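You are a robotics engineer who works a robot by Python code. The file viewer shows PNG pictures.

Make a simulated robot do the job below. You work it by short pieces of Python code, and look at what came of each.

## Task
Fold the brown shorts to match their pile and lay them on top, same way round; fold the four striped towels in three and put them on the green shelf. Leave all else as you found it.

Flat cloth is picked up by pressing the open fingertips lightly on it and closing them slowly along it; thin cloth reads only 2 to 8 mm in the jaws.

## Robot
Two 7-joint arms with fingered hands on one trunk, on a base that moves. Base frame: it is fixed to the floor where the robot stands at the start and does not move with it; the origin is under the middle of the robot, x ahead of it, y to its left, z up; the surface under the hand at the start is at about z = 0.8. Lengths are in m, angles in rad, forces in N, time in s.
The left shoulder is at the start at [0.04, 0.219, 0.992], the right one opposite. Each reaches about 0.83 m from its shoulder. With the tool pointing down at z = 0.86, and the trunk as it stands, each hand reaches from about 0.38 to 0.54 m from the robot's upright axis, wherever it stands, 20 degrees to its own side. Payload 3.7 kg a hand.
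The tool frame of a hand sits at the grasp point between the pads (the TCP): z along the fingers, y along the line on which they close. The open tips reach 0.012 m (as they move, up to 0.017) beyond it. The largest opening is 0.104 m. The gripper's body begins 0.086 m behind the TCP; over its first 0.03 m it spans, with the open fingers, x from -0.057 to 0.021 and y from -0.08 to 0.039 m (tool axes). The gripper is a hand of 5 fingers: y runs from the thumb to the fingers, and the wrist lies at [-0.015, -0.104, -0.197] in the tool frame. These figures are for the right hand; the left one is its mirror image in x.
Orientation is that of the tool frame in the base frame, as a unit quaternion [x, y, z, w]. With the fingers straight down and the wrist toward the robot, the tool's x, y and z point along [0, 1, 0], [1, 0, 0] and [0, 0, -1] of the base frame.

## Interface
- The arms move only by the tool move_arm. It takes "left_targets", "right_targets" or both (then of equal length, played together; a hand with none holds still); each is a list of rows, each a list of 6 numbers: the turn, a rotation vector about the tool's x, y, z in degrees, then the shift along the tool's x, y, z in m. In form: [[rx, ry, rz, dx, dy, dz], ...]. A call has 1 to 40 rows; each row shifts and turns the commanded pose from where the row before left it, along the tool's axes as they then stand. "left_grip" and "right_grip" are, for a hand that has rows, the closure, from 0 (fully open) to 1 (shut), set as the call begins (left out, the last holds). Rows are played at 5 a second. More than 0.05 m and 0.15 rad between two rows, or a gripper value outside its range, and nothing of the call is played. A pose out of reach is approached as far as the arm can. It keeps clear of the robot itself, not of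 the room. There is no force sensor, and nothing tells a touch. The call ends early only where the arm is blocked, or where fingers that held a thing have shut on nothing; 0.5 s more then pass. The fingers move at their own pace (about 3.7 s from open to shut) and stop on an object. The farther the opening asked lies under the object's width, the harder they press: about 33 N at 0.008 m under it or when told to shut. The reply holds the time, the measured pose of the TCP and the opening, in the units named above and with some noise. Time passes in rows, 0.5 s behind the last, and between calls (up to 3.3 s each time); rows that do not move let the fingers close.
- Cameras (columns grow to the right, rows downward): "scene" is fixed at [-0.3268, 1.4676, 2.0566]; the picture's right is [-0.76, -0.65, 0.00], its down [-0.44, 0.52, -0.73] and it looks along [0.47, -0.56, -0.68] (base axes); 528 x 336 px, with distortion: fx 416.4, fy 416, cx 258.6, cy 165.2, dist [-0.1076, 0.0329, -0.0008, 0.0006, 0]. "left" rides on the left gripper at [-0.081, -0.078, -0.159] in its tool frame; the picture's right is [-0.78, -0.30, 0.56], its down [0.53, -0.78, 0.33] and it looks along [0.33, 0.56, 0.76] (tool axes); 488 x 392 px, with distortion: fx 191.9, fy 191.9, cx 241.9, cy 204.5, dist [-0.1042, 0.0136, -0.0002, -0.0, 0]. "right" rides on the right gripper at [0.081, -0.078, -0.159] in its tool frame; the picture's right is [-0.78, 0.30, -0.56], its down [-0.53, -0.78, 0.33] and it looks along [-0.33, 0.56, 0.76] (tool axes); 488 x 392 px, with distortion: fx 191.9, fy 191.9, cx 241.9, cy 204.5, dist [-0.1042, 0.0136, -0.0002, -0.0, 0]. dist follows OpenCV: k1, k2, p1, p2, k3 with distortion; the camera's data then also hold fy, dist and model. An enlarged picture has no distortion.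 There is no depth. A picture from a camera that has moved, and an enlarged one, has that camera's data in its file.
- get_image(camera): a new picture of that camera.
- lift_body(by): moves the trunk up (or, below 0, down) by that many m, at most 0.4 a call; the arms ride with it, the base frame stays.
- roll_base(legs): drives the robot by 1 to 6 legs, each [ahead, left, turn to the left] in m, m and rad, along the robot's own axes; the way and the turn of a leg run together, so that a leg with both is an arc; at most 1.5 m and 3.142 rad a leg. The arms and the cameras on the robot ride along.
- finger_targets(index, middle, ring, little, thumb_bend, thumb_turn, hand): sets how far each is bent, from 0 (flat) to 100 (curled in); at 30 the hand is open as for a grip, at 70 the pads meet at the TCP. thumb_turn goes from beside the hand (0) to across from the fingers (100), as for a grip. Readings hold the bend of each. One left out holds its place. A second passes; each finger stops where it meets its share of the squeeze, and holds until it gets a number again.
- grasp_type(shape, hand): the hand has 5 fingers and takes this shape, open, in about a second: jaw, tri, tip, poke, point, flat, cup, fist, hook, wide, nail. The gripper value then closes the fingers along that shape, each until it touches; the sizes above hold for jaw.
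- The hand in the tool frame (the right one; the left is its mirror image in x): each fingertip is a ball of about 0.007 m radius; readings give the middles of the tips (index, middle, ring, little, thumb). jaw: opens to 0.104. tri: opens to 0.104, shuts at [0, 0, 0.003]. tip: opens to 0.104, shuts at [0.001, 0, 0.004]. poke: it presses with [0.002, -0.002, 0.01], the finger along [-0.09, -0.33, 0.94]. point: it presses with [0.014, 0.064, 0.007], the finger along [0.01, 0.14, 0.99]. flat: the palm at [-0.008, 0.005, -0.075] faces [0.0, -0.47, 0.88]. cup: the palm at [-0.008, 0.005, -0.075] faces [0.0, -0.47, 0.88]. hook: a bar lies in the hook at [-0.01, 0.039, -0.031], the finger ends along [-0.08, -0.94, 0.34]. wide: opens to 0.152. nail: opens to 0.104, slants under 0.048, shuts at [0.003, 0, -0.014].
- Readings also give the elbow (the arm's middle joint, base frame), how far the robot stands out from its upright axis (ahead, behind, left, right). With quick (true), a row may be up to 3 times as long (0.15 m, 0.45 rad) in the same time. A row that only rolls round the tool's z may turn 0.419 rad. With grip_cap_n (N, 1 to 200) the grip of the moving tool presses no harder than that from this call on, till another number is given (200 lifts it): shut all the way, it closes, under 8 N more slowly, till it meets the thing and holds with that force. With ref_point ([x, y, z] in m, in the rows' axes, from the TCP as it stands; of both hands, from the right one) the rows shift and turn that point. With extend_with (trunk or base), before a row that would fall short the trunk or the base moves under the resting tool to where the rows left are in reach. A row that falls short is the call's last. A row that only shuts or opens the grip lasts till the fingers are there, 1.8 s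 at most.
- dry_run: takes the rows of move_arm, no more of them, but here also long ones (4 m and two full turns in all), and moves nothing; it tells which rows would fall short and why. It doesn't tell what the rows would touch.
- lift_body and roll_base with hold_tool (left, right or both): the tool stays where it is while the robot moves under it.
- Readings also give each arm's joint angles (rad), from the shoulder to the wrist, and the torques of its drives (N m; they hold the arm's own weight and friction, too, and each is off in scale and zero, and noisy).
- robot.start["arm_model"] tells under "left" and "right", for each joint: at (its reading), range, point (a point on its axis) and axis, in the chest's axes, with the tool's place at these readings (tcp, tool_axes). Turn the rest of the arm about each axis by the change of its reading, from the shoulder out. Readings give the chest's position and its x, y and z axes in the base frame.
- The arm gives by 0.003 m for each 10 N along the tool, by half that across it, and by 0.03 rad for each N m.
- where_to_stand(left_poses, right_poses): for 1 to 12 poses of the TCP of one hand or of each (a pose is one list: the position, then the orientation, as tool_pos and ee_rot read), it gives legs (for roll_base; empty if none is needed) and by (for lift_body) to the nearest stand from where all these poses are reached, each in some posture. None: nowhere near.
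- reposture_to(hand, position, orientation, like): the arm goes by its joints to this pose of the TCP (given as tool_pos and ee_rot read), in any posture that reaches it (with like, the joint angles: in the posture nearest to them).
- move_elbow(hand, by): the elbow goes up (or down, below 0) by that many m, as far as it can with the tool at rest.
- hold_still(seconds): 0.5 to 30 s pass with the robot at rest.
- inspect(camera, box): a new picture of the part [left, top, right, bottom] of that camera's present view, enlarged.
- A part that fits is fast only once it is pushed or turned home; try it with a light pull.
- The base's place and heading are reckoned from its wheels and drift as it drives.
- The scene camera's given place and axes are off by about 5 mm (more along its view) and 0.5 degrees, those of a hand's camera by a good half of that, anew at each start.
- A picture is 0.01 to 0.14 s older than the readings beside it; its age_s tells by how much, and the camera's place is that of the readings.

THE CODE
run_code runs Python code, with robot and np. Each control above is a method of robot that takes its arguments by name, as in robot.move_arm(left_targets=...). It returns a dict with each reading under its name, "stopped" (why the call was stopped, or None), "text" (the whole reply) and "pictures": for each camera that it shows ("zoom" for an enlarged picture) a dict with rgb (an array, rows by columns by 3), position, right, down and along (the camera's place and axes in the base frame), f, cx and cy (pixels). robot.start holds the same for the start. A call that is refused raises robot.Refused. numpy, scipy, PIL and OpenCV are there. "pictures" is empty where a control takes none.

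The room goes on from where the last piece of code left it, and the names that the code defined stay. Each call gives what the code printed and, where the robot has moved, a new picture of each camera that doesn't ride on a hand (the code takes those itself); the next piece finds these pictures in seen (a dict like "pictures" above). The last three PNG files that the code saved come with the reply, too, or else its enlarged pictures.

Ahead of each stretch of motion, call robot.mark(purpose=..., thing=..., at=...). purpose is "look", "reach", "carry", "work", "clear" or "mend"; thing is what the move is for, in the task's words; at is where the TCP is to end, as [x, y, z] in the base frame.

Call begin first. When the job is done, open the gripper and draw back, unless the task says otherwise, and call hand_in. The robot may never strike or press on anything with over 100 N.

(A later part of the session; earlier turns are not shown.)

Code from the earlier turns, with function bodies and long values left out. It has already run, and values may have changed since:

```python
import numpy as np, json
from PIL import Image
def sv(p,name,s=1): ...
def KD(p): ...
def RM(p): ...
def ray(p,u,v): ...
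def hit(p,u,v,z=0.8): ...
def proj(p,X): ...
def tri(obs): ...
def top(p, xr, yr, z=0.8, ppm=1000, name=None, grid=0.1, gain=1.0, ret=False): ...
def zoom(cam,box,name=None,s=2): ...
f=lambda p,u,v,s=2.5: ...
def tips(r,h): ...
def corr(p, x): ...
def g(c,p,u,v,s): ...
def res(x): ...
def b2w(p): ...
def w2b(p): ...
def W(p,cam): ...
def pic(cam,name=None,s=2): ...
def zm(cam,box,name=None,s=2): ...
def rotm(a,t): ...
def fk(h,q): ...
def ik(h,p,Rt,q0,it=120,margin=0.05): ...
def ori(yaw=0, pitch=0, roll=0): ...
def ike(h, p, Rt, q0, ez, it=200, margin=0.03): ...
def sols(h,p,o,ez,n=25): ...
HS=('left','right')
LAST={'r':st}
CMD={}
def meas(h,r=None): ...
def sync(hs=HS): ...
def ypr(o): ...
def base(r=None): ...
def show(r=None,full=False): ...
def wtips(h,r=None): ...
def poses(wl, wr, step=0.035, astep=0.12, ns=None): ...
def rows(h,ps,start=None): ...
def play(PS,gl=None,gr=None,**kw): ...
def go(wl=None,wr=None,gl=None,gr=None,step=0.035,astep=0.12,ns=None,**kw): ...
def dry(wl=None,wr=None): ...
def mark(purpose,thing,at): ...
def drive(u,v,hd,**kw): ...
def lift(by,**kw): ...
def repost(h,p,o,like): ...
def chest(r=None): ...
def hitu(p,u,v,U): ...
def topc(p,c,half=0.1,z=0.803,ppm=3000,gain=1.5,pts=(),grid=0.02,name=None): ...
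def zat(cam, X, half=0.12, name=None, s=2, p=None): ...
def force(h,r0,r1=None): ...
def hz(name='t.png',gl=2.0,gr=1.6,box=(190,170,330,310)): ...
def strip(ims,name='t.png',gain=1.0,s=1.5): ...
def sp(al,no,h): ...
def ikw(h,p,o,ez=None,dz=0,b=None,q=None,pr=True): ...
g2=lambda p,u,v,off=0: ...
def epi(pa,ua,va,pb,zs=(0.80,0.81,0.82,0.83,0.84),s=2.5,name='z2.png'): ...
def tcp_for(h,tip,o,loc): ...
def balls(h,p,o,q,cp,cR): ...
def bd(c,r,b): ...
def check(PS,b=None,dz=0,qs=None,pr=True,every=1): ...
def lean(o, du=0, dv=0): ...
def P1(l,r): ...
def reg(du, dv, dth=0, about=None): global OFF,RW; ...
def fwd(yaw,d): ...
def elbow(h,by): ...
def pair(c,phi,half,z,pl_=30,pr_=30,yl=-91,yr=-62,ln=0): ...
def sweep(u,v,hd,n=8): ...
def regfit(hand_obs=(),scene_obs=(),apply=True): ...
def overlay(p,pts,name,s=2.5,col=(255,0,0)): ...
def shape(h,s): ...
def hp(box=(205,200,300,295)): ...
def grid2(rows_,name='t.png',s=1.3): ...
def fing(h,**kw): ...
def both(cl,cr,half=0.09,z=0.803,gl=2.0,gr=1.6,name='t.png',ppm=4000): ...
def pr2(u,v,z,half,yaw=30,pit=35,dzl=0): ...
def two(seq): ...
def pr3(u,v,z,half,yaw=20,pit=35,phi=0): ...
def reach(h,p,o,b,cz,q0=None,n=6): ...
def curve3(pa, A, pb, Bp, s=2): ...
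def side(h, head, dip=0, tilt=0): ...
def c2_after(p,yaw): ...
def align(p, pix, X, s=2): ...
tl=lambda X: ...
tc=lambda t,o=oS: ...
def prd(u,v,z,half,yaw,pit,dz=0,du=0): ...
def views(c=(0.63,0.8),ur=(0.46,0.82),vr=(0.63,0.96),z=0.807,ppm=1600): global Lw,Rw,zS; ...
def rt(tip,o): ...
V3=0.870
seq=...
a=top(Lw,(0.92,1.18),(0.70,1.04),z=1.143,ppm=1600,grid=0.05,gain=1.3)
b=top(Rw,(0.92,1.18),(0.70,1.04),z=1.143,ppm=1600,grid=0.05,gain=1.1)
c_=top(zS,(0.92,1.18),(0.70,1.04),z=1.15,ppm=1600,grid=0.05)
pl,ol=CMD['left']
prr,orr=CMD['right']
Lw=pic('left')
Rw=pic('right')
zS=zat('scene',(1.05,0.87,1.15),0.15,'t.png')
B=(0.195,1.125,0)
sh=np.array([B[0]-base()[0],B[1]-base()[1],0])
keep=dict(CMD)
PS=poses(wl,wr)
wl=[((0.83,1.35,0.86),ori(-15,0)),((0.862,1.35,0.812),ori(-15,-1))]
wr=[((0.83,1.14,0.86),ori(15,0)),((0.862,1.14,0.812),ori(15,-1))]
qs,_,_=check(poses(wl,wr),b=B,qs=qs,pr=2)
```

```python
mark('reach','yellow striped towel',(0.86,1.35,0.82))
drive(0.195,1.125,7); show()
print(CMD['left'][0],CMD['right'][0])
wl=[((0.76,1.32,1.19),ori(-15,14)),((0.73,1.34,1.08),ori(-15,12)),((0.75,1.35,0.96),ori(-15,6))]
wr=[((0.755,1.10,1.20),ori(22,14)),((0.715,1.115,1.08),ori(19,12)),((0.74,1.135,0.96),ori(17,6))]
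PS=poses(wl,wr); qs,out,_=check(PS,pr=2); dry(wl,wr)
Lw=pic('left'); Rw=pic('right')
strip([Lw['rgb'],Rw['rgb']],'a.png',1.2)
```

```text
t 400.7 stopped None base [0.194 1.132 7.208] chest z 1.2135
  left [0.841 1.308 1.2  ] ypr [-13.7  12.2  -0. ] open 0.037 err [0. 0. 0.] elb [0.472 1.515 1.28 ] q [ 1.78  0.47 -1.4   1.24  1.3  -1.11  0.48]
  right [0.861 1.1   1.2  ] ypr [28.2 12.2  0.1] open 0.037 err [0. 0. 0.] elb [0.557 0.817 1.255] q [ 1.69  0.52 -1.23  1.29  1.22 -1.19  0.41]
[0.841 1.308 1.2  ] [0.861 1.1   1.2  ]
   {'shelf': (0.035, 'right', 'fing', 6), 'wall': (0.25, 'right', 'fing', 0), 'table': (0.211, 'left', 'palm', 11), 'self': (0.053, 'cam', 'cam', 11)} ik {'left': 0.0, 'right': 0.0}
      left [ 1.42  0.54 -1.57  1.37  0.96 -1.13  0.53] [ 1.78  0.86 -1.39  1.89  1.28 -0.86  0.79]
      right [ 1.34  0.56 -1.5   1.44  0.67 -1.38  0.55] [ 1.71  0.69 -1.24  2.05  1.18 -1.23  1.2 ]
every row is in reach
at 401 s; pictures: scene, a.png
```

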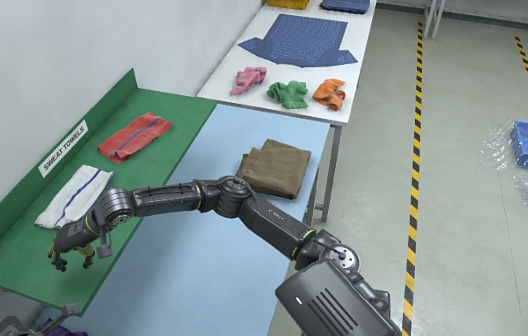

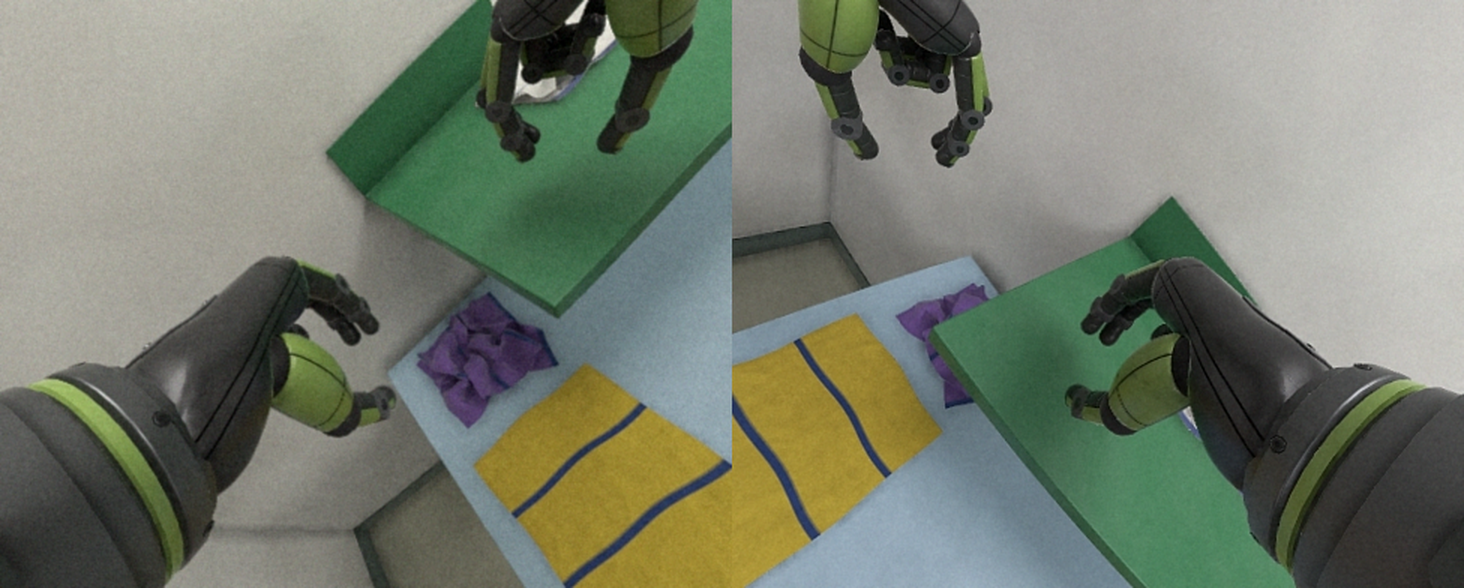

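```python
print('shelf corner',tri([g2(Lw,556,309),g2(Rw,931,326,732)]),hit(*g2(Lw,556,309),z=1.14),hit(*g2(Rw,931,326,732),z=1.14))
print('table corner',tri([g2(Lw,388,372),g2(Rw,971,257,732)]))
print('yellow far L',tri([g2(Lw,474,464),g2(Rw,857,314,732)]),'R',tri([g2(Lw,585,364),g2(Rw,943,433,732)]))
zL=zat('left',(1.02,1.24,0.81),0.15)
a=top(Lw,(0.56,1.18),(1.04,1.46),z=0.803,ppm=1300,grid=0.05,gain=1.3); b=top(Rw,(0.56,1.18),(1.04,1.46),z=0.803,ppm=1300,grid=0.05,gain=1.1)
Image.fromarray(np.hstack([a,b])).save('a.png')
top(zL,(0.88,1.17),(1.06,1.40),z=0.812,ppm=3000,grid=0.05,gain=2.0,name='b.png')
```

```text
shelf corner (array([0.813, 1.188, 1.134]), [8.059356724846607e-05, 8.05935672486188e-05]) [0.81  1.189 1.14 ] [0.81  1.186 1.14 ]
table corner (array([1.146, 1.43 , 0.778]), [0.0005711542429538762, 0.0005711542429538638])
yellow far L (array([0.862, 1.377, 0.793]), [0.0011750483198951056, 0.0011750483198951322]) R (array([0.875, 1.123, 0.779]), [0.00048776328617930914, 0.0004877632861789604])
at 401 s; pictures: a.png, b.png
```

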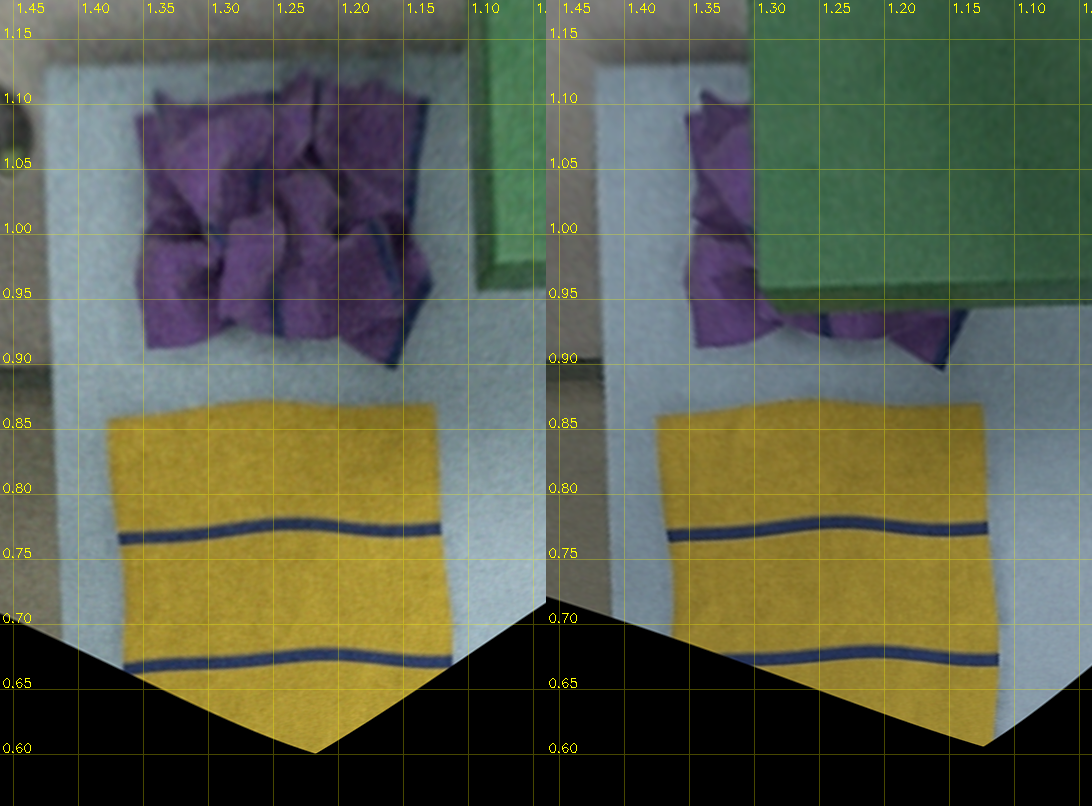

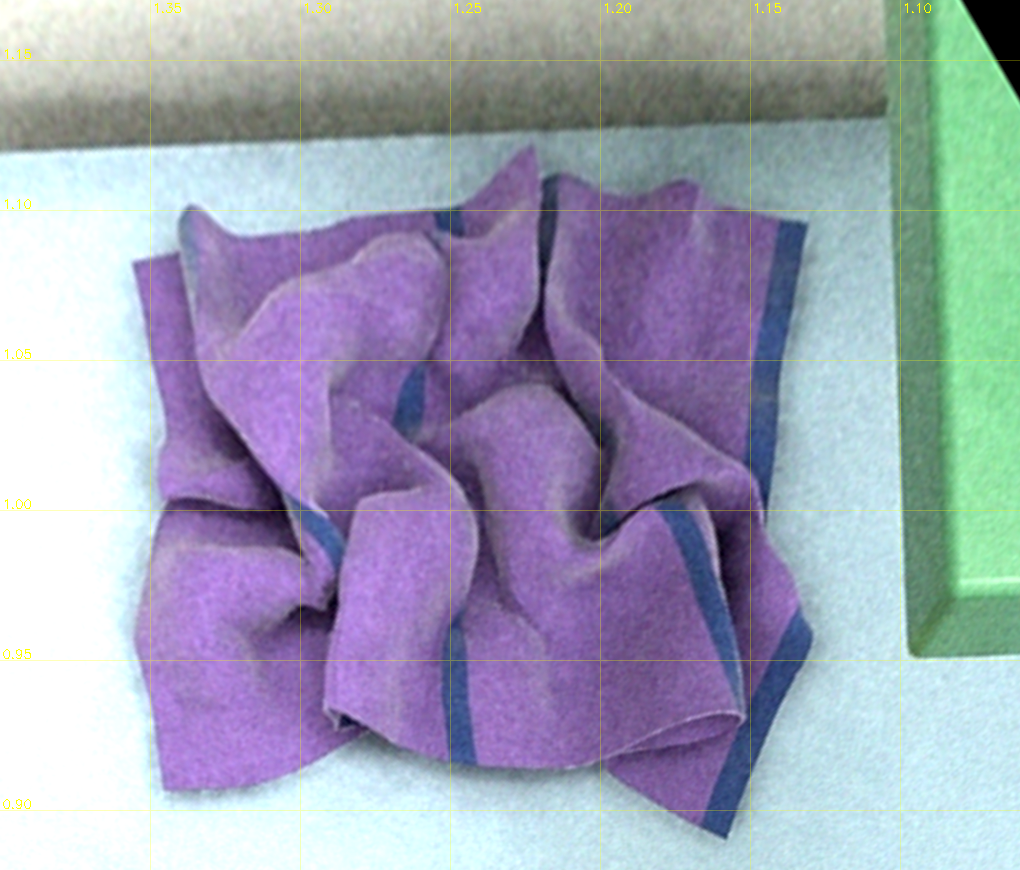

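```python
reg(-0.012,0.004,1.7,about=(0.823,1.183)); print(base())
Lw=pic('left'); Rw=pic('right')
YL=hit(*g2(Lw,474,464),z=0.803); YR=hit(*g2(Rw,943,433,732),z=0.803); print(YL,YR,hit(*g2(Lw,556,309),z=1.14),hit(*g2(Lw,388,372),z=0.8))
z2=zat('scene',CMD['right'][0],0.06); overlay(z2,wtips('right')[[0,1,4]],'t.png',s=2)
wl=[((0.77,1.32,1.19),ori(-15,14)),((0.74,1.335,1.08),ori(-15,12)),((0.76,1.345,0.96),ori(-15,6)),((0.83,1.35,0.865),ori(-15,0))]
wr=[((0.755,1.10,1.20),ori(22,14)),((0.715,1.115,1.08),ori(19,12)),((0.745,1.13,0.96),ori(17,6)),((0.835,1.135,0.865),ori(15,0))]
PS=poses(wl,wr); qs,out,_=check(PS,pr=2); dry(wl,wr)
```

```text
[0.204 1.147 5.508]
[0.875 1.369 0.803] [0.879 1.117 0.803] [0.822 1.186 1.14 ] [1.148 1.41  0.8  ]
   {'shelf': (0.035, 'right', 'fing', 6), 'wall': (0.243, 'right', 'fing', 15), 'table': (0.117, 'right', 'palm', 15), 'self': (0.039, 'cam', 'cam', 15)} ik {'left': 0.0002, 'right': 0.0001}
      left [ 1.32  0.51 -1.64  1.18  0.92 -1.15  0.51] [ 1.78  0.86 -1.4   1.93  1.27 -0.71  0.86]
      right [ 1.25  0.37 -1.54  1.24  0.68 -1.38  0.54] [ 1.71  0.7  -1.23  2.09  1.18 -0.95  1.18]
every row is in reach
at 401 s; pictures: scene, t.png
```

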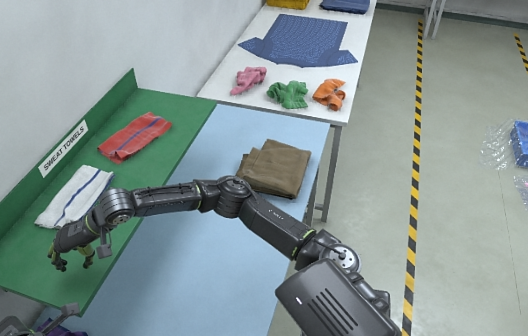

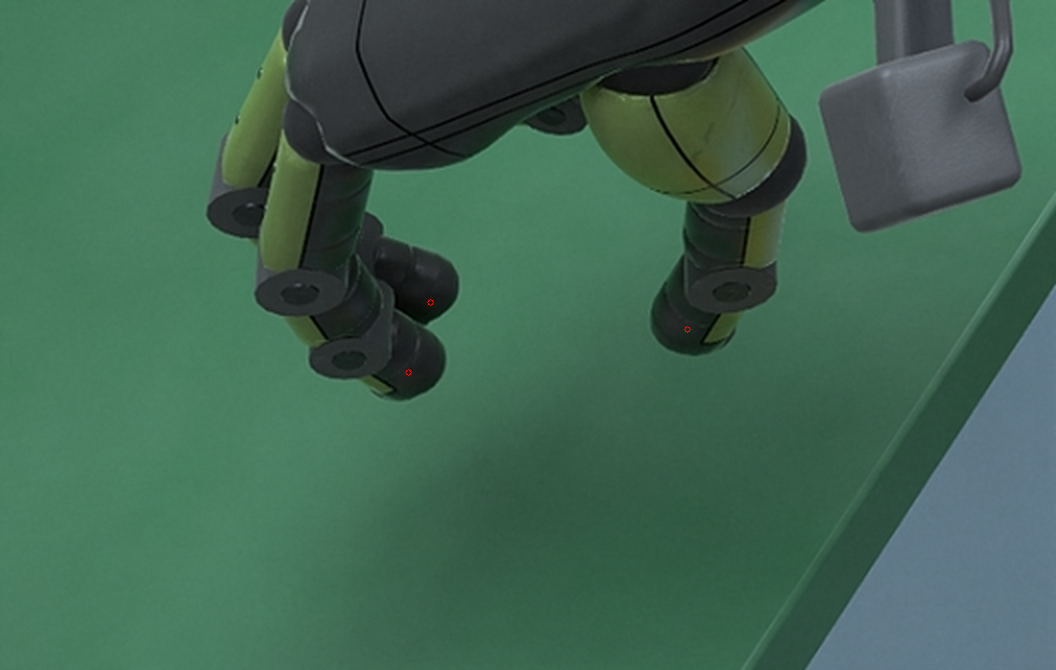

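```python
wl[-1]=((0.825,1.35,0.875),ori(-15,0)); wr[-1]=((0.83,1.135,0.875),ori(15,0))
wl.append(((0.8465,1.351,0.842),ori(-14,-1))); wr.append(((0.8505,1.135,0.842),ori(14,-1)))
PS=poses(wl,wr); check(PS)
mark('reach','yellow striped towel',(0.8465,1.351,0.811))
play(PS,gl=0.7,gr=0.7); show()
both((0.85,1.345),(0.85,1.14),half=0.07,z=0.803,gl=1.4,gr=1.1,ppm=4800)
```

```text
{'shelf': (0.035, 'right', 'fing', 6), 'wall': (0.228, 'right', 'fing', 17), 'table': (0.094, 'right', 'palm', 17), 'self': (0.034, 'cam', 'cam', 17)} ik {'left': 0.0002, 'right': 0.0001}
t 405.5 stopped None base [0.205 1.146 5.508] chest z 1.2134
  left [0.847 1.35  0.842] ypr [-14.1  -0.9  -0.2] open 0.0305 err [ 0.4 -0.9  0.4] elb [0.494 1.51  1.127] q [ 1.28  0.43 -1.61  1.01  1.18 -0.69  0.41]
  right [0.851 1.134 0.842] ypr [13.9 -0.8  0. ] open 0.0297 err [ 0.2 -0.6  0.2] elb [0.559 0.883 1.108] q [ 1.22  0.31 -1.52  1.1   0.81 -0.9   0.87]
at 406 s; pictures: scene, t.png
```

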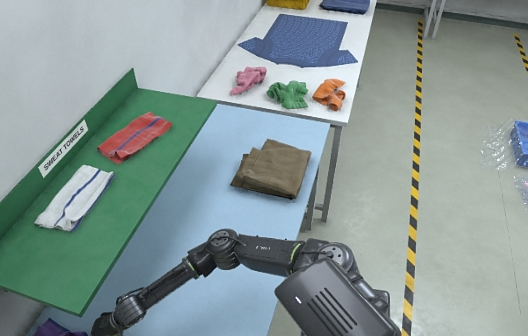

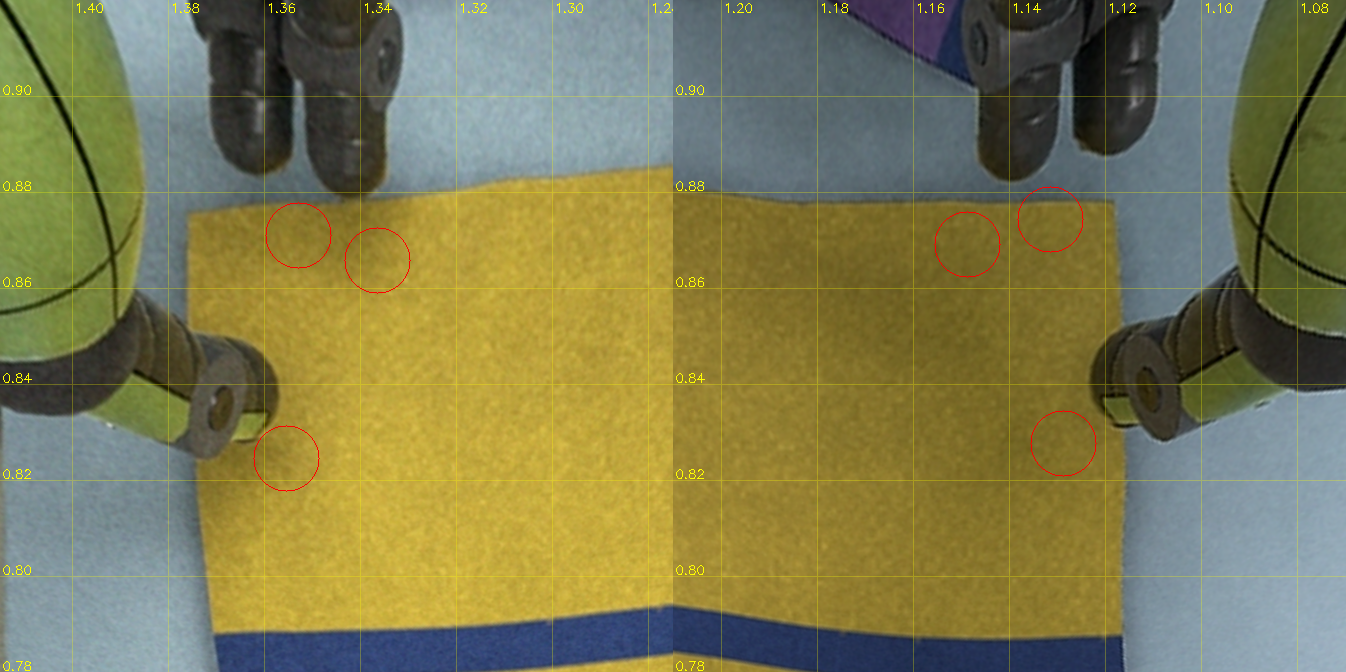

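```python
r0=LAST['r']
wl=[((0.8465,1.355,0.822),None),((0.8465,1.355,0.811),None)]; wr=[((0.8485,1.135,0.822),None),((0.8485,1.135,0.811),None)]
go(wl,wr,ns=[2,3]); show(); print(force('left',r0).round(1),force('right',r0).round(1)); print(wtips('left')[[0,1,4]].round(4),wtips('right')[[0,1,4]].round(4))
```

```text
t 407.1 stopped None base [0.205 1.146 5.508] chest z 1.2136
  left [0.848 1.353 0.816] ypr [-13.9  -0.4  -0.2] open 0.0311 err [ 1.6 -1.9  4.5] elb [0.494 1.5   1.111] q [ 1.22  0.4  -1.6   0.93  1.18 -0.63  0.36]
  right [0.85  1.134 0.815] ypr [13.9 -0.6  0.1] open 0.0302 err [ 1.5 -0.8  3.9] elb [0.556 0.892 1.093] q [ 1.17  0.28 -1.52  1.03  0.78 -0.84  0.86]
[-1.   0.1  7.3] [ 0.1 -0.8  5. ]
[[0.867 1.339 0.811]
 [0.871 1.357 0.811]
 [0.826 1.358 0.812]] [[0.868 1.148 0.81 ]
 [0.874 1.131 0.811]
 [0.827 1.129 0.813]]
at 407 s; pictures: scene
```

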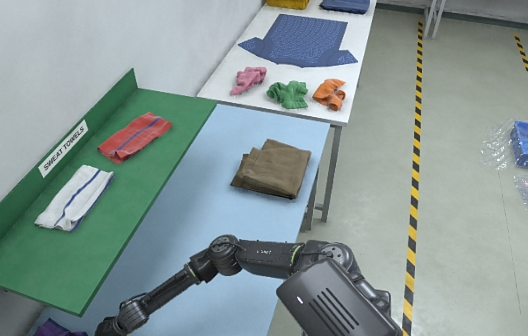

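```python
go([(None,None)],[(None,None)],gl=1.0,gr=1.0,ns=[7])
mark('work','yellow striped towel',(0.658,1.35,0.828))
wl=[((0.826,1.353,0.843),ori(-15,2))]; wr=[((0.828,1.135,0.843),ori(15,2))]
go(wl,wr,ns=[3]); show()
hz(gl=1.4,gr=1.1,box=(190,170,350,320))
```

```text
t 412.1 stopped None base [0.205 1.146 5.508] chest z 1.2134
  left [0.827 1.35  0.844] ypr [-15.    2.2  -0.3] open 0.0 err [ 0.7 -3.4  0.9] elb [0.479 1.537 1.128] q [ 1.27  0.53 -1.64  1.2   1.03 -0.65  0.57]
  right [0.829 1.137 0.844] ypr [15.2  2.   0.3] open 0.0 err [0.6 1.6 0.6] elb [0.553 0.86  1.104] q [ 1.2   0.39 -1.54  1.28  0.7  -0.91  1.  ]
at 412 s; pictures: scene, t.png
```

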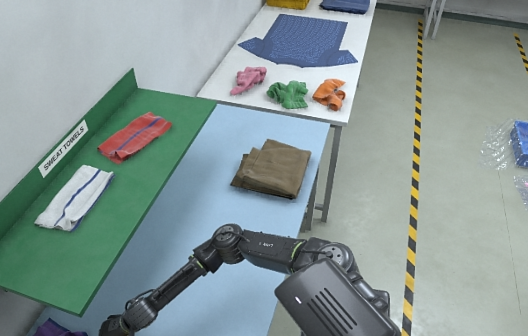

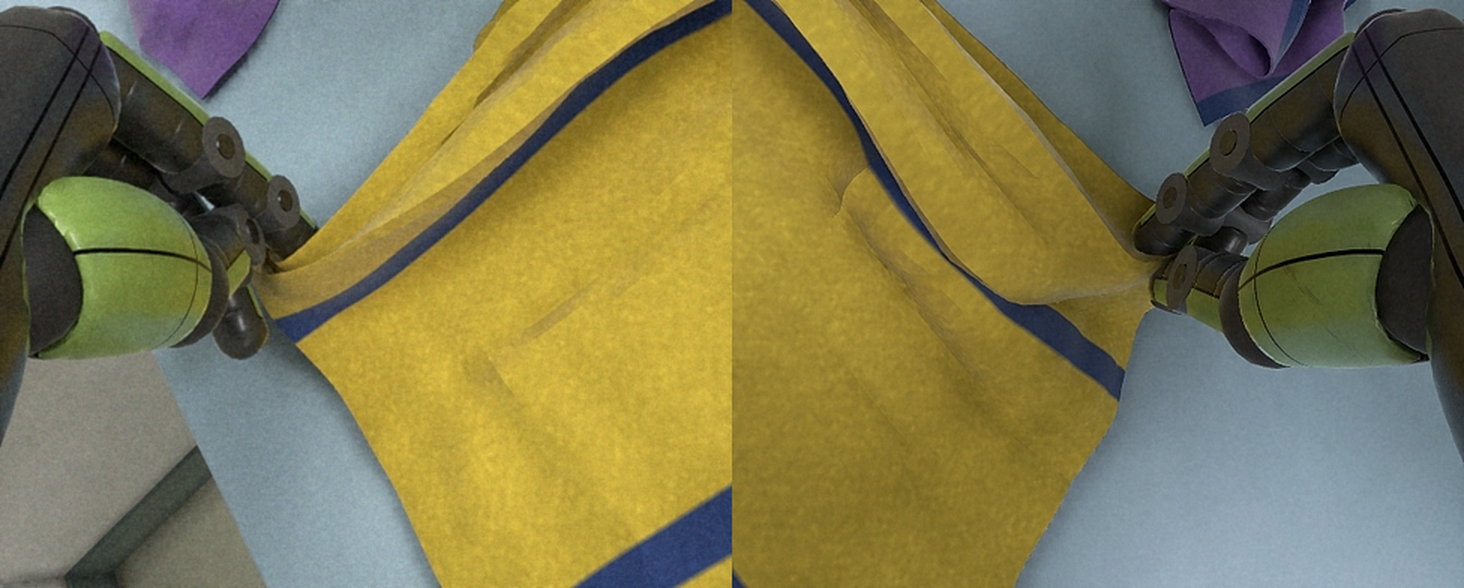

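```python
r=LAST['r']; print(r['left_bend'],r['right_bend']); print(r['left_fingertips'],r['right_fingertips']); print(force('left',r0).round(1),force('right',r0).round(1))
Lw=pic('left'); Rw=pic('right')
strip([Lw['rgb'],Rw['rgb']],'a.png',1.2)
zR=zm('right',(90,70,180,170),'b.png',2)
```

```text
[70.0, 77.0, 100.0, 100.0, 73.0, 100.0] [70.0, 70.0, 100.0, 100.0, 70.0, 100.0]
[[-0.0099, 0.0018, 0.004], [0.0108, -0.0156, -0.006], [0.0253, -0.0042, -0.0645], [0.0374, -0.0055, -0.0699], [-0.0002, 0.0132, -0.0035]] [[0.0087, 0.0035, 0.0043], [-0.0087, 0.0062, 0.0045], [-0.0253, -0.0047, -0.0657], [-0.0374, -0.0057, -0.0705], [-0.0012, -0.0055, 0.0044]]
[-1.4 -2.9  2.2] [0.4 3.8 0.1]
at 412 s; pictures: a.png, b.png
```

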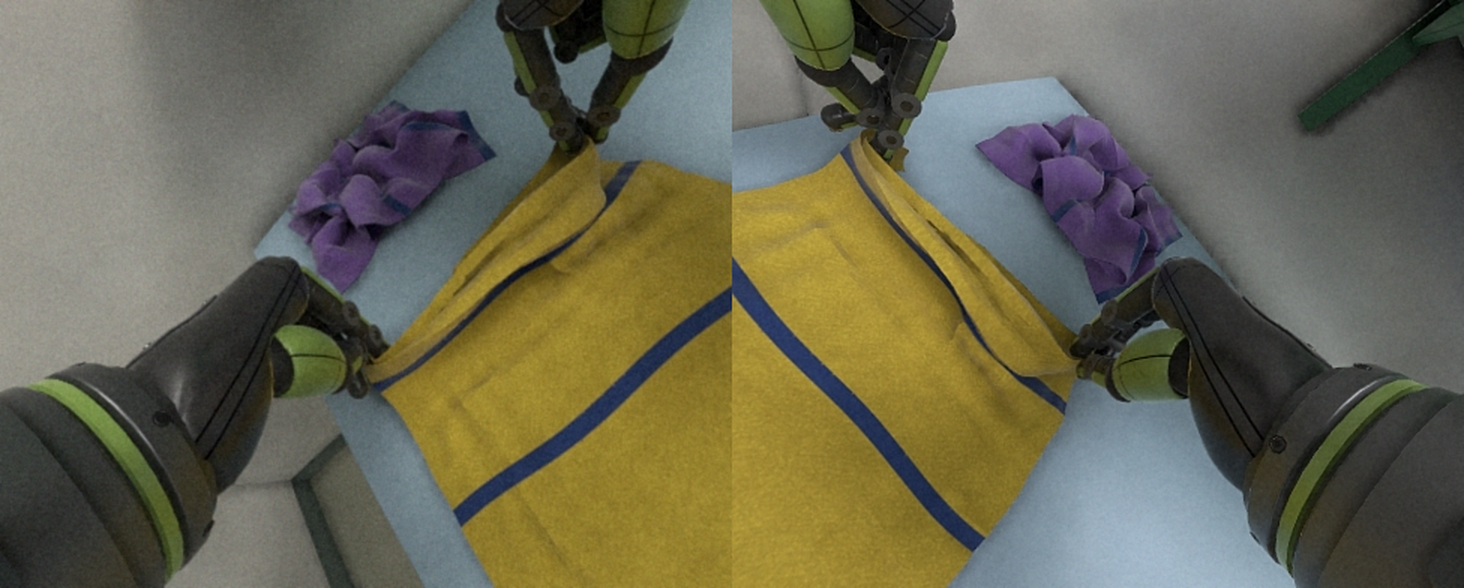

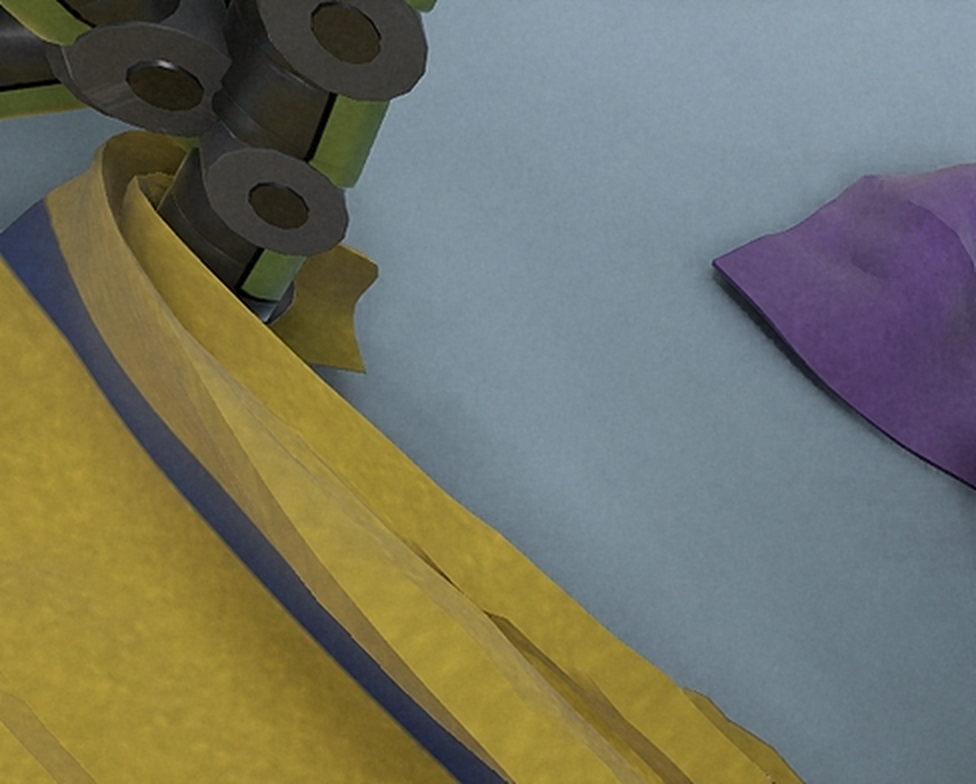

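```python
a=tri([g2(Lw,376,387),g2(Rw,846,150,732)]); b=tri([g2(Lw,633,163),g2(Rw,1064,410,732)])
print(a,b)
print('s2',hit(*g2(Lw,459,517),z=0.804),hit(*g2(Rw,980,543,732),z=0.804))
print(wtips('left').round(3),wtips('right').round(3))
```

```text
(array([0.828, 1.368, 0.801]), [0.0011220897784305123, 0.0011220897784307137]) (array([0.811, 1.113, 0.79 ]), [0.001892766860795609, 0.00189276686079589])
s2 [0.726 1.369 0.804] [0.709 1.116 0.804]
[[0.826 1.339 0.84 ]
 [0.814 1.364 0.849]
 [0.827 1.376 0.908]
 [0.829 1.388 0.913]
 [0.839 1.346 0.848]] [[0.83  1.146 0.839]
 [0.837 1.13  0.839]
 [0.829 1.11  0.909]
 [0.831 1.098 0.914]
 [0.824 1.134 0.839]]
at 412 s; pictures: none, as the robot has not moved
```

```python
wl=[((0.787,1.347,0.868),ori(-17,8)),((0.752,1.347,0.853),ori(-17,12)),((0.724,1.347,0.830),ori(-17,12))]
wr=[((0.772,1.140,0.880),ori(17,8)),((0.728,1.141,0.858),ori(17,12)),((0.694,1.141,0.828),ori(17,12))]
check(poses(wl,wr),pr=2)
go(wl,wr,step=0.015); show()
def views2(ur,vr,z=0.807,ppm=1800,gl=1.3,gr=1.05):
    global Lw,Rw
    Lw=pic('left'); Rw=pic('right')
    b=top(Lw,ur,vr,z=z,ppm=ppm,grid=0.05,gain=gl); c_=top(Rw,ur,vr,z=z,ppm=ppm,grid=0.05,gain=gr)
    Image.fromarray(np.hstack([b,c_])).save('t.png')
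    strip([Lw['rgb'],Rw['rgb']],'a.png',1.15)
views2((0.55,0.86),(1.06,1.42))
```

```text
{'shelf': (0.092, 'right', 'wrist', 0), 'wall': (0.275, 'left', 'fing', 0), 'table': (0.078, 'right', 'palm', 5), 'self': (0.048, 'cam', 'cam', 0)} ik {'left': 0.0001, 'right': 0.0001}
      left [ 1.03  0.62 -1.64  1.37  0.37 -0.65  0.69] [ 1.26  0.83 -1.54  1.74  0.9  -0.64  1.06]
      right [ 1.    0.46 -1.61  1.48  0.13 -1.15  1.12] [ 1.19  0.57 -1.54  1.87  0.58 -0.98  1.44]
t 415.4 stopped None base [0.205 1.146 5.508] chest z 1.213
  left [0.724 1.346 0.832] ypr [-16.9  12.   -0.1] open 0.0 err [ 0.1 -1.5  1.7] elb [0.4   1.606 1.094] q [ 1.03  0.82 -1.53  1.74  0.38 -0.67  1.05]
  right [0.694 1.141 0.83 ] ypr [16.9 11.9  0. ] open 0.0 err [0.2 0.  1.8] elb [0.51  0.802 1.061] q [ 0.99  0.57 -1.6   1.88  0.14 -1.15  1.42]
at 415 s; pictures: scene, t.png, a.png
```

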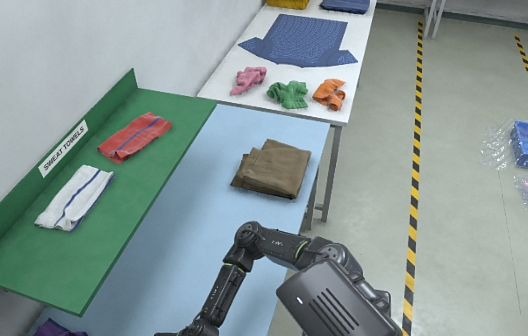

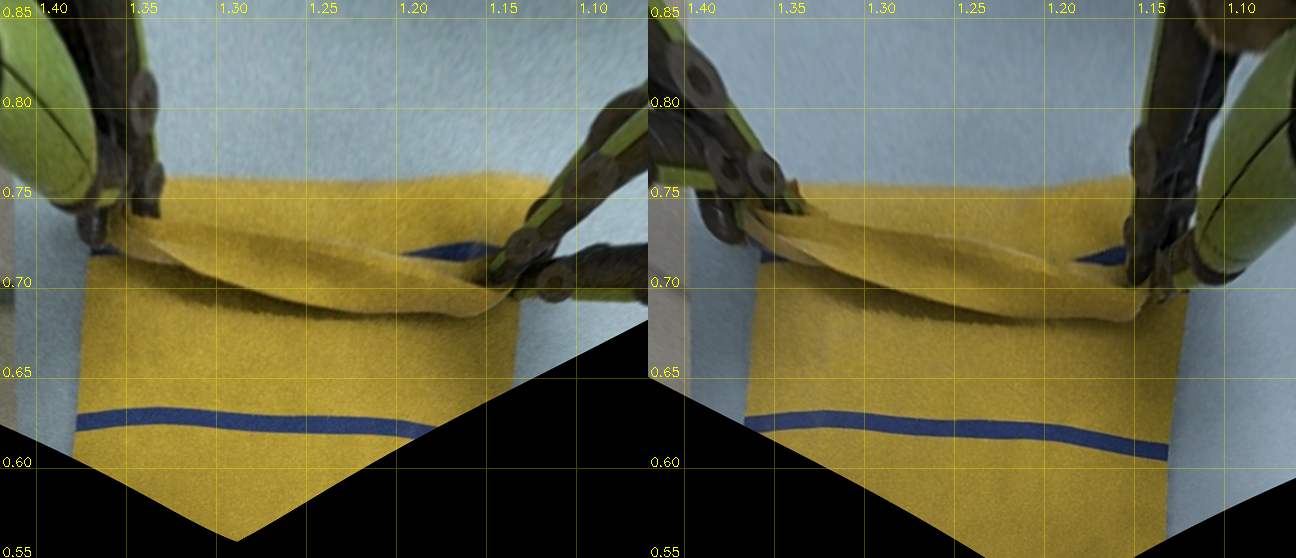

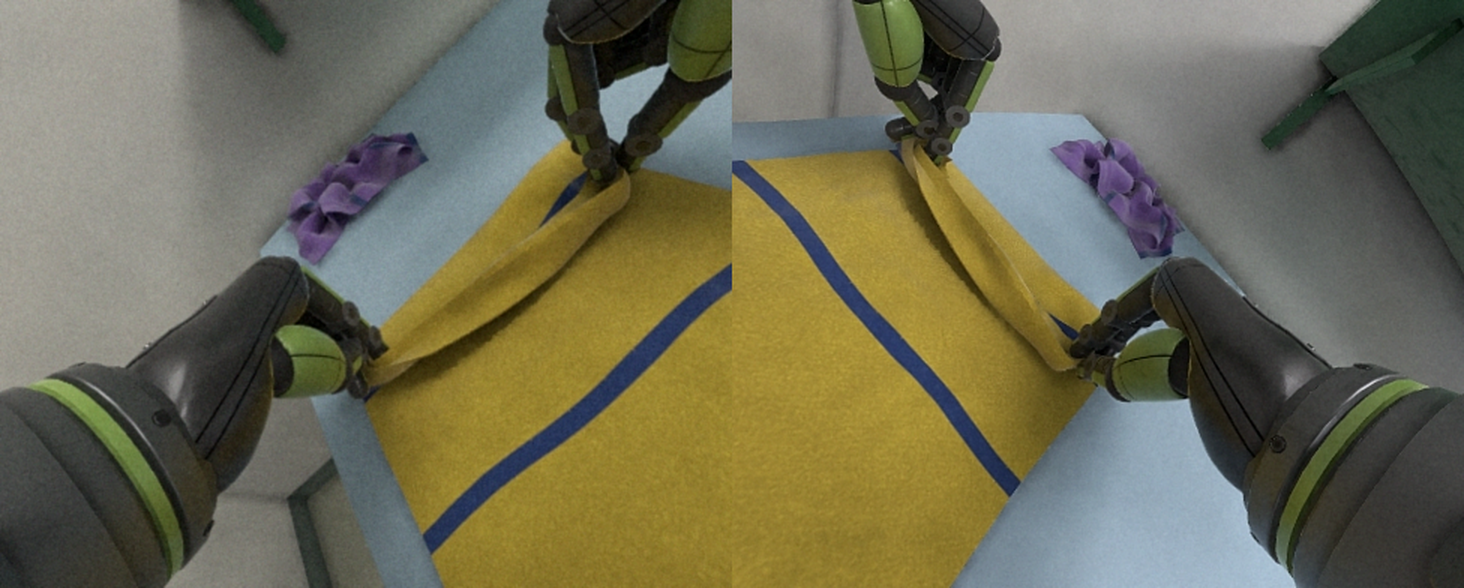

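```python
mark('mend','yellow striped towel',(0.72,1.348,0.86))
pl,ol=CMD['left']
go([(pl+[-0.004,0.002,0.003],ori(-17,6))],None,gl=0.68,ns=[8])
fing('left',index=50,middle=61)
go([(pl+[-0.004,0.002,0.035],ori(-17,2))],None,ns=[3]); show()
views2((0.58,0.86),(1.10,1.42),z=0.812,ppm=2200)
zR=zm('right',(70,60,200,170),'b.png',2)
```

```text
t 419.3 stopped None base [0.205 1.146 5.508] chest z 1.213
  left [0.72  1.348 0.866] ypr [-16.9   2.1   0.2] open 0.0426 err [ 0.5 -0.7  1. ] elb [0.423 1.603 1.131] q [ 1.22  0.8  -1.59  1.75  0.76 -0.83  0.85]
  right [0.694 1.141 0.83 ] ypr [16.9 11.9  0. ] open 0.0 err [ 0.2 -0.2  1.7] elb [0.51  0.801 1.061] q [ 0.99  0.57 -1.6   1.88  0.14 -1.15  1.42]
at 419 s; pictures: scene, t.png, a.png, b.png
```

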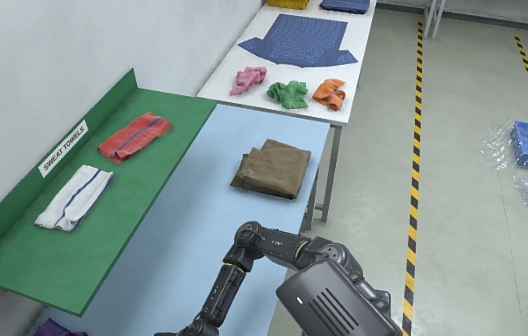

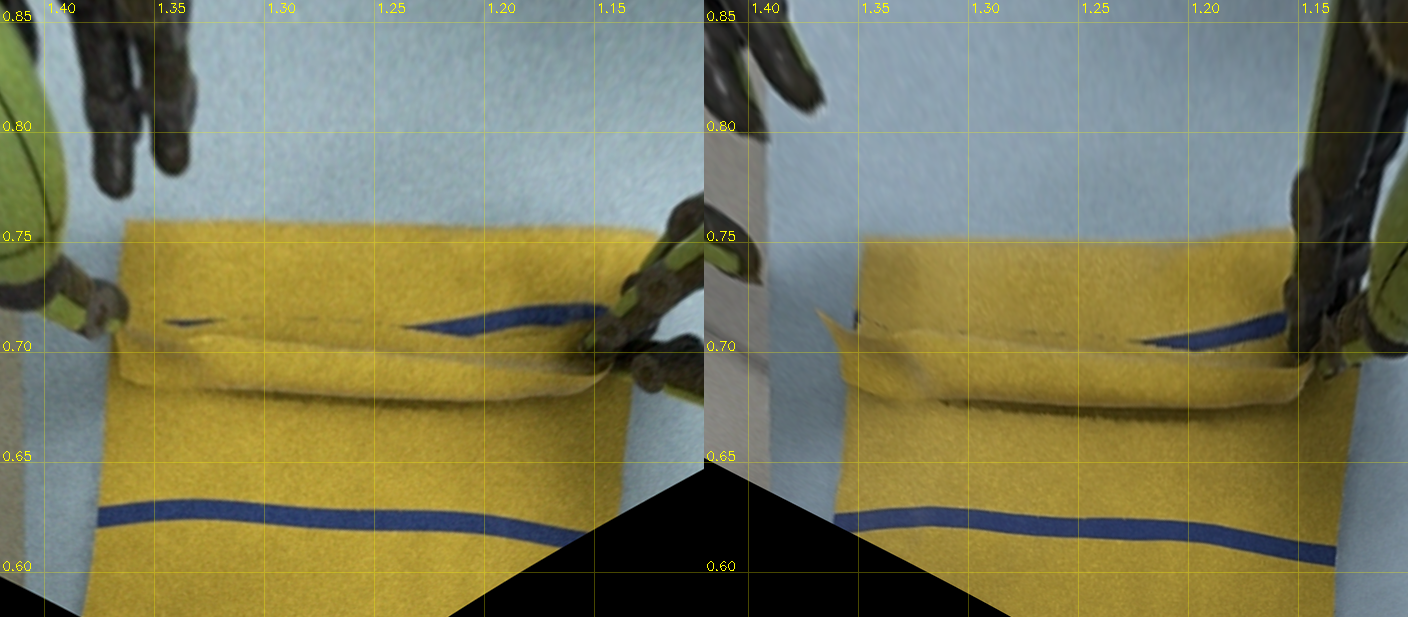

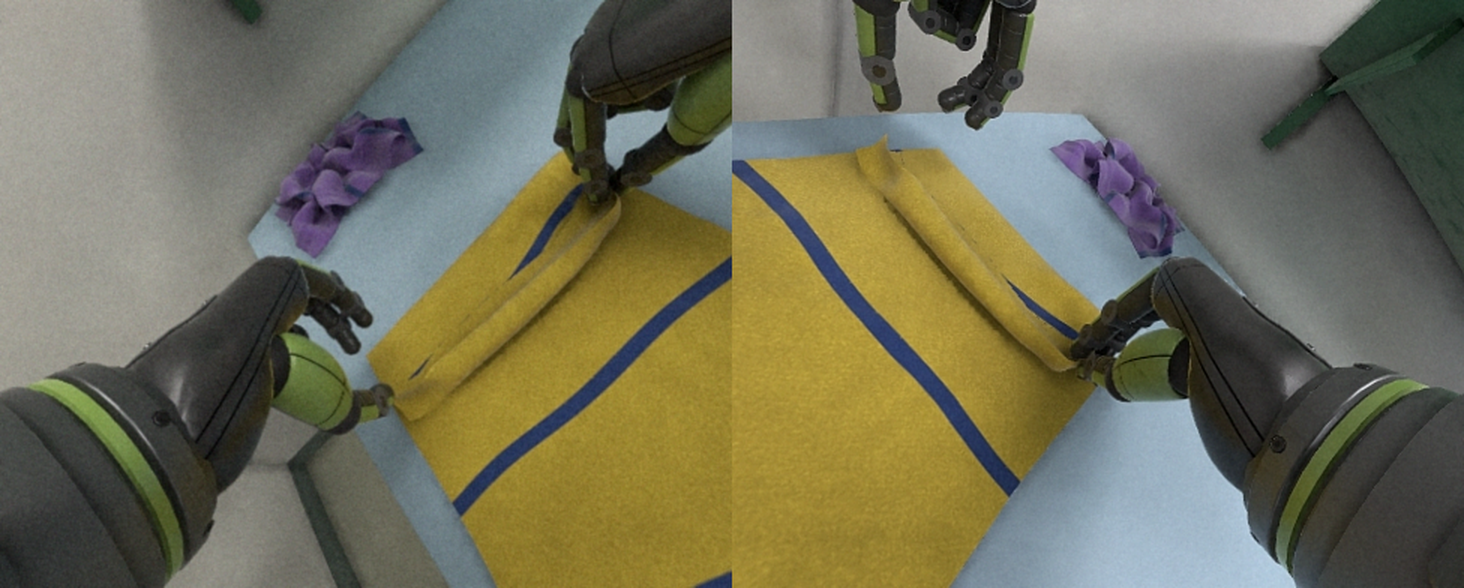

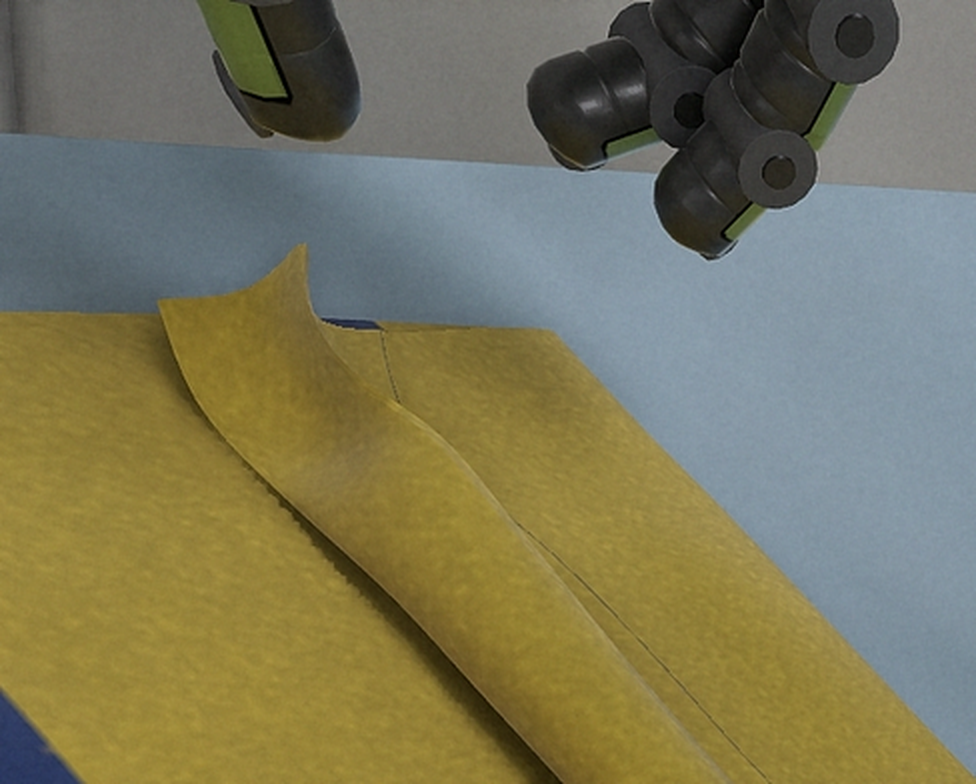

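```python
zL=zm('left',(235,215,325,295),'a.png',2)
```

```text
at 419 s; pictures: a.png
```

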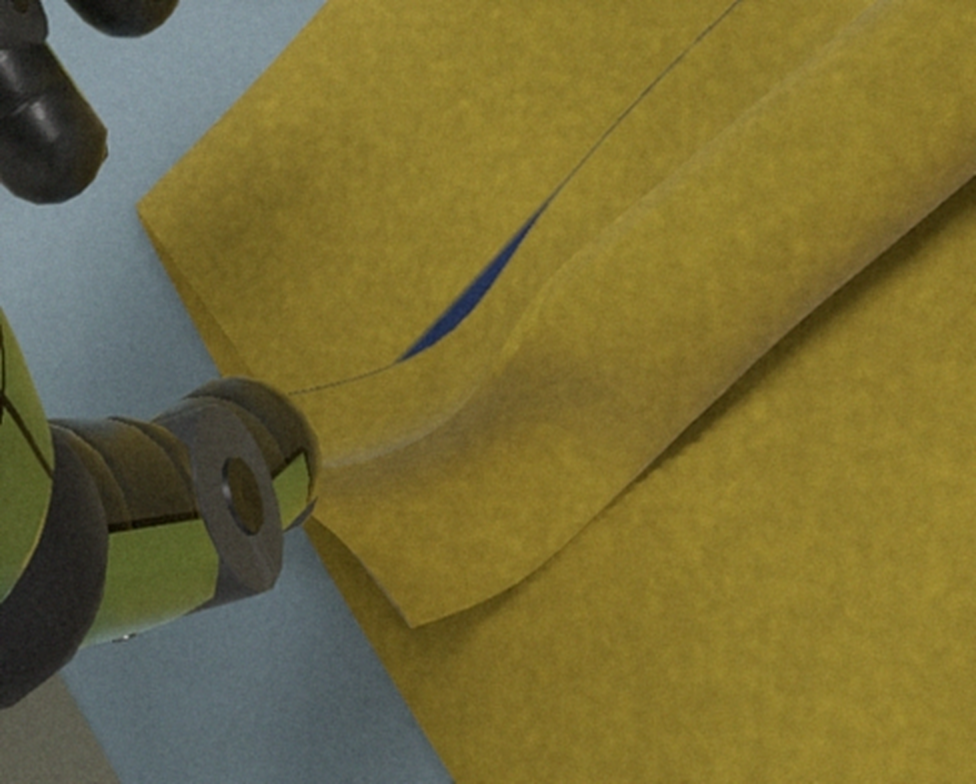

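```python
X=hit(*f(zL,138,208,2),z=0.808); print(X)
aR=align(zR,[(553,330)],[X])
print('near corner',tri([f(zL,412,628,2),f(aR,160,300,2)]))
print('peak by ray', [hit(*f(aR,303,243,2),z=z).round(3) for z in (0.82,0.825,0.83,0.835,0.84)])
print(proj(zL,[hit(*f(aR,303,243,2),z=z) for z in (0.82,0.825,0.83,0.835,0.84)])*2)
curve3(zL,[(330,465),(380,452),(430,428),(480,385),(550,285)],aR,[(303,243),(310,310),(340,360),(398,403),(450,445),(520,525),(600,630)])
```

```text
[0.761 1.364 0.808]
shift [[-0.0023, 0.0079, 0.0052]]
near corner (array([0.686, 1.364, 0.818]), [0.000584673025851045, 0.000584673025851048])
peak by ray [array([0.715, 1.373, 0.82 ]), array([0.71 , 1.368, 0.825]), array([0.705, 1.362, 0.83 ]), array([0.7  , 1.356, 0.835]), array([0.695, 1.35 , 0.84 ])]
[[219.36  492.762]
 [250.598 487.823]
 [284.151 482.518]
 [320.286 476.805]
 [359.314 470.634]]
(330, 465) [324. 334.] [0.71  1.362 0.812] 0.0
(380, 452) [330. 343.] [0.704 1.354 0.818] 0.0
(430, 428) [346. 365.] [0.7   1.346 0.821] 0.0
(480, 385) [378. 388.] [0.698 1.337 0.825] 0.0
(550, 285) [457. 453.] [0.701 1.323 0.825] 0.0
at 419 s; pictures: none, as the robot has not moved
```

```python
go([((0.699,1.348,0.848),ori(-15,0)),((0.697,1.348,0.824),ori(-15,0))],None,gl=0.76,ns=[3,3]); show()
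zL=zm('left',(200,190,320,300),'a.png',2)
```

```text
t 420.9 stopped None base [0.205 1.146 5.508] chest z 1.213
  left [0.697 1.347 0.825] ypr [-15.2  -0.1  -0.2] open 0.0241 err [ 0.2 -1.1  1.3] elb [0.417 1.601 1.115] q [ 1.14  0.79 -1.62  1.75  0.67 -0.82  0.94]
  right [0.694 1.141 0.83 ] ypr [16.9 11.9  0. ] open 0.0 err [ 0.2 -0.2  1.7] elb [0.51  0.801 1.061] q [ 0.99  0.57 -1.6   1.88  0.14 -1.15  1.42]
at 421 s; pictures: scene, a.png
```

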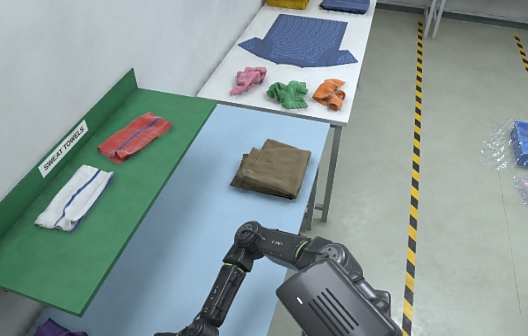

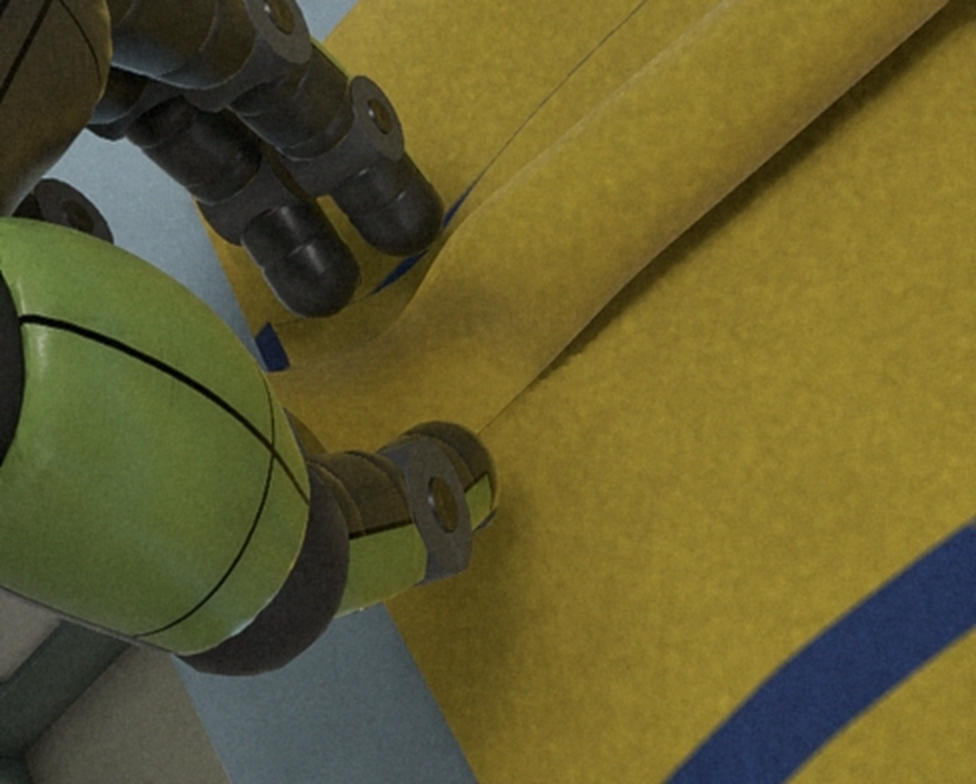

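```python
go([((0.697,1.348,0.8215),None)],None,gl=0.99,ns=[7]); print(LAST['r']['left_bend'],LAST['r']['left_opening'])
wl=[((0.725,1.347,0.862),ori(-16,8))]; wr=[((0.722,1.142,0.862),ori(17,12))]
go(wl,wr,step=0.016); show()
views2((0.58,0.86),(1.10,1.42),z=0.807,ppm=2200)
```

```text
[70.0, 71.0, 100.0, 100.0, 70.0, 100.0] 0.0
t 425.6 stopped None base [0.205 1.146 5.508] chest z 1.213
  left [0.725 1.345 0.863] ypr [-16.2   8.    0. ] open 0.0 err [ 0.4 -2.3  1.1] elb [0.412 1.607 1.119] q [ 1.15  0.82 -1.56  1.78  0.58 -0.77  0.96]
  right [0.723 1.142 0.863] ypr [16.8 11.8  0. ] open 0.0 err [0.9 0.1 1.1] elb [0.521 0.803 1.08 ] q [ 1.07  0.57 -1.55  1.85  0.26 -1.14  1.34]
at 426 s; pictures: scene, t.png, a.png
```

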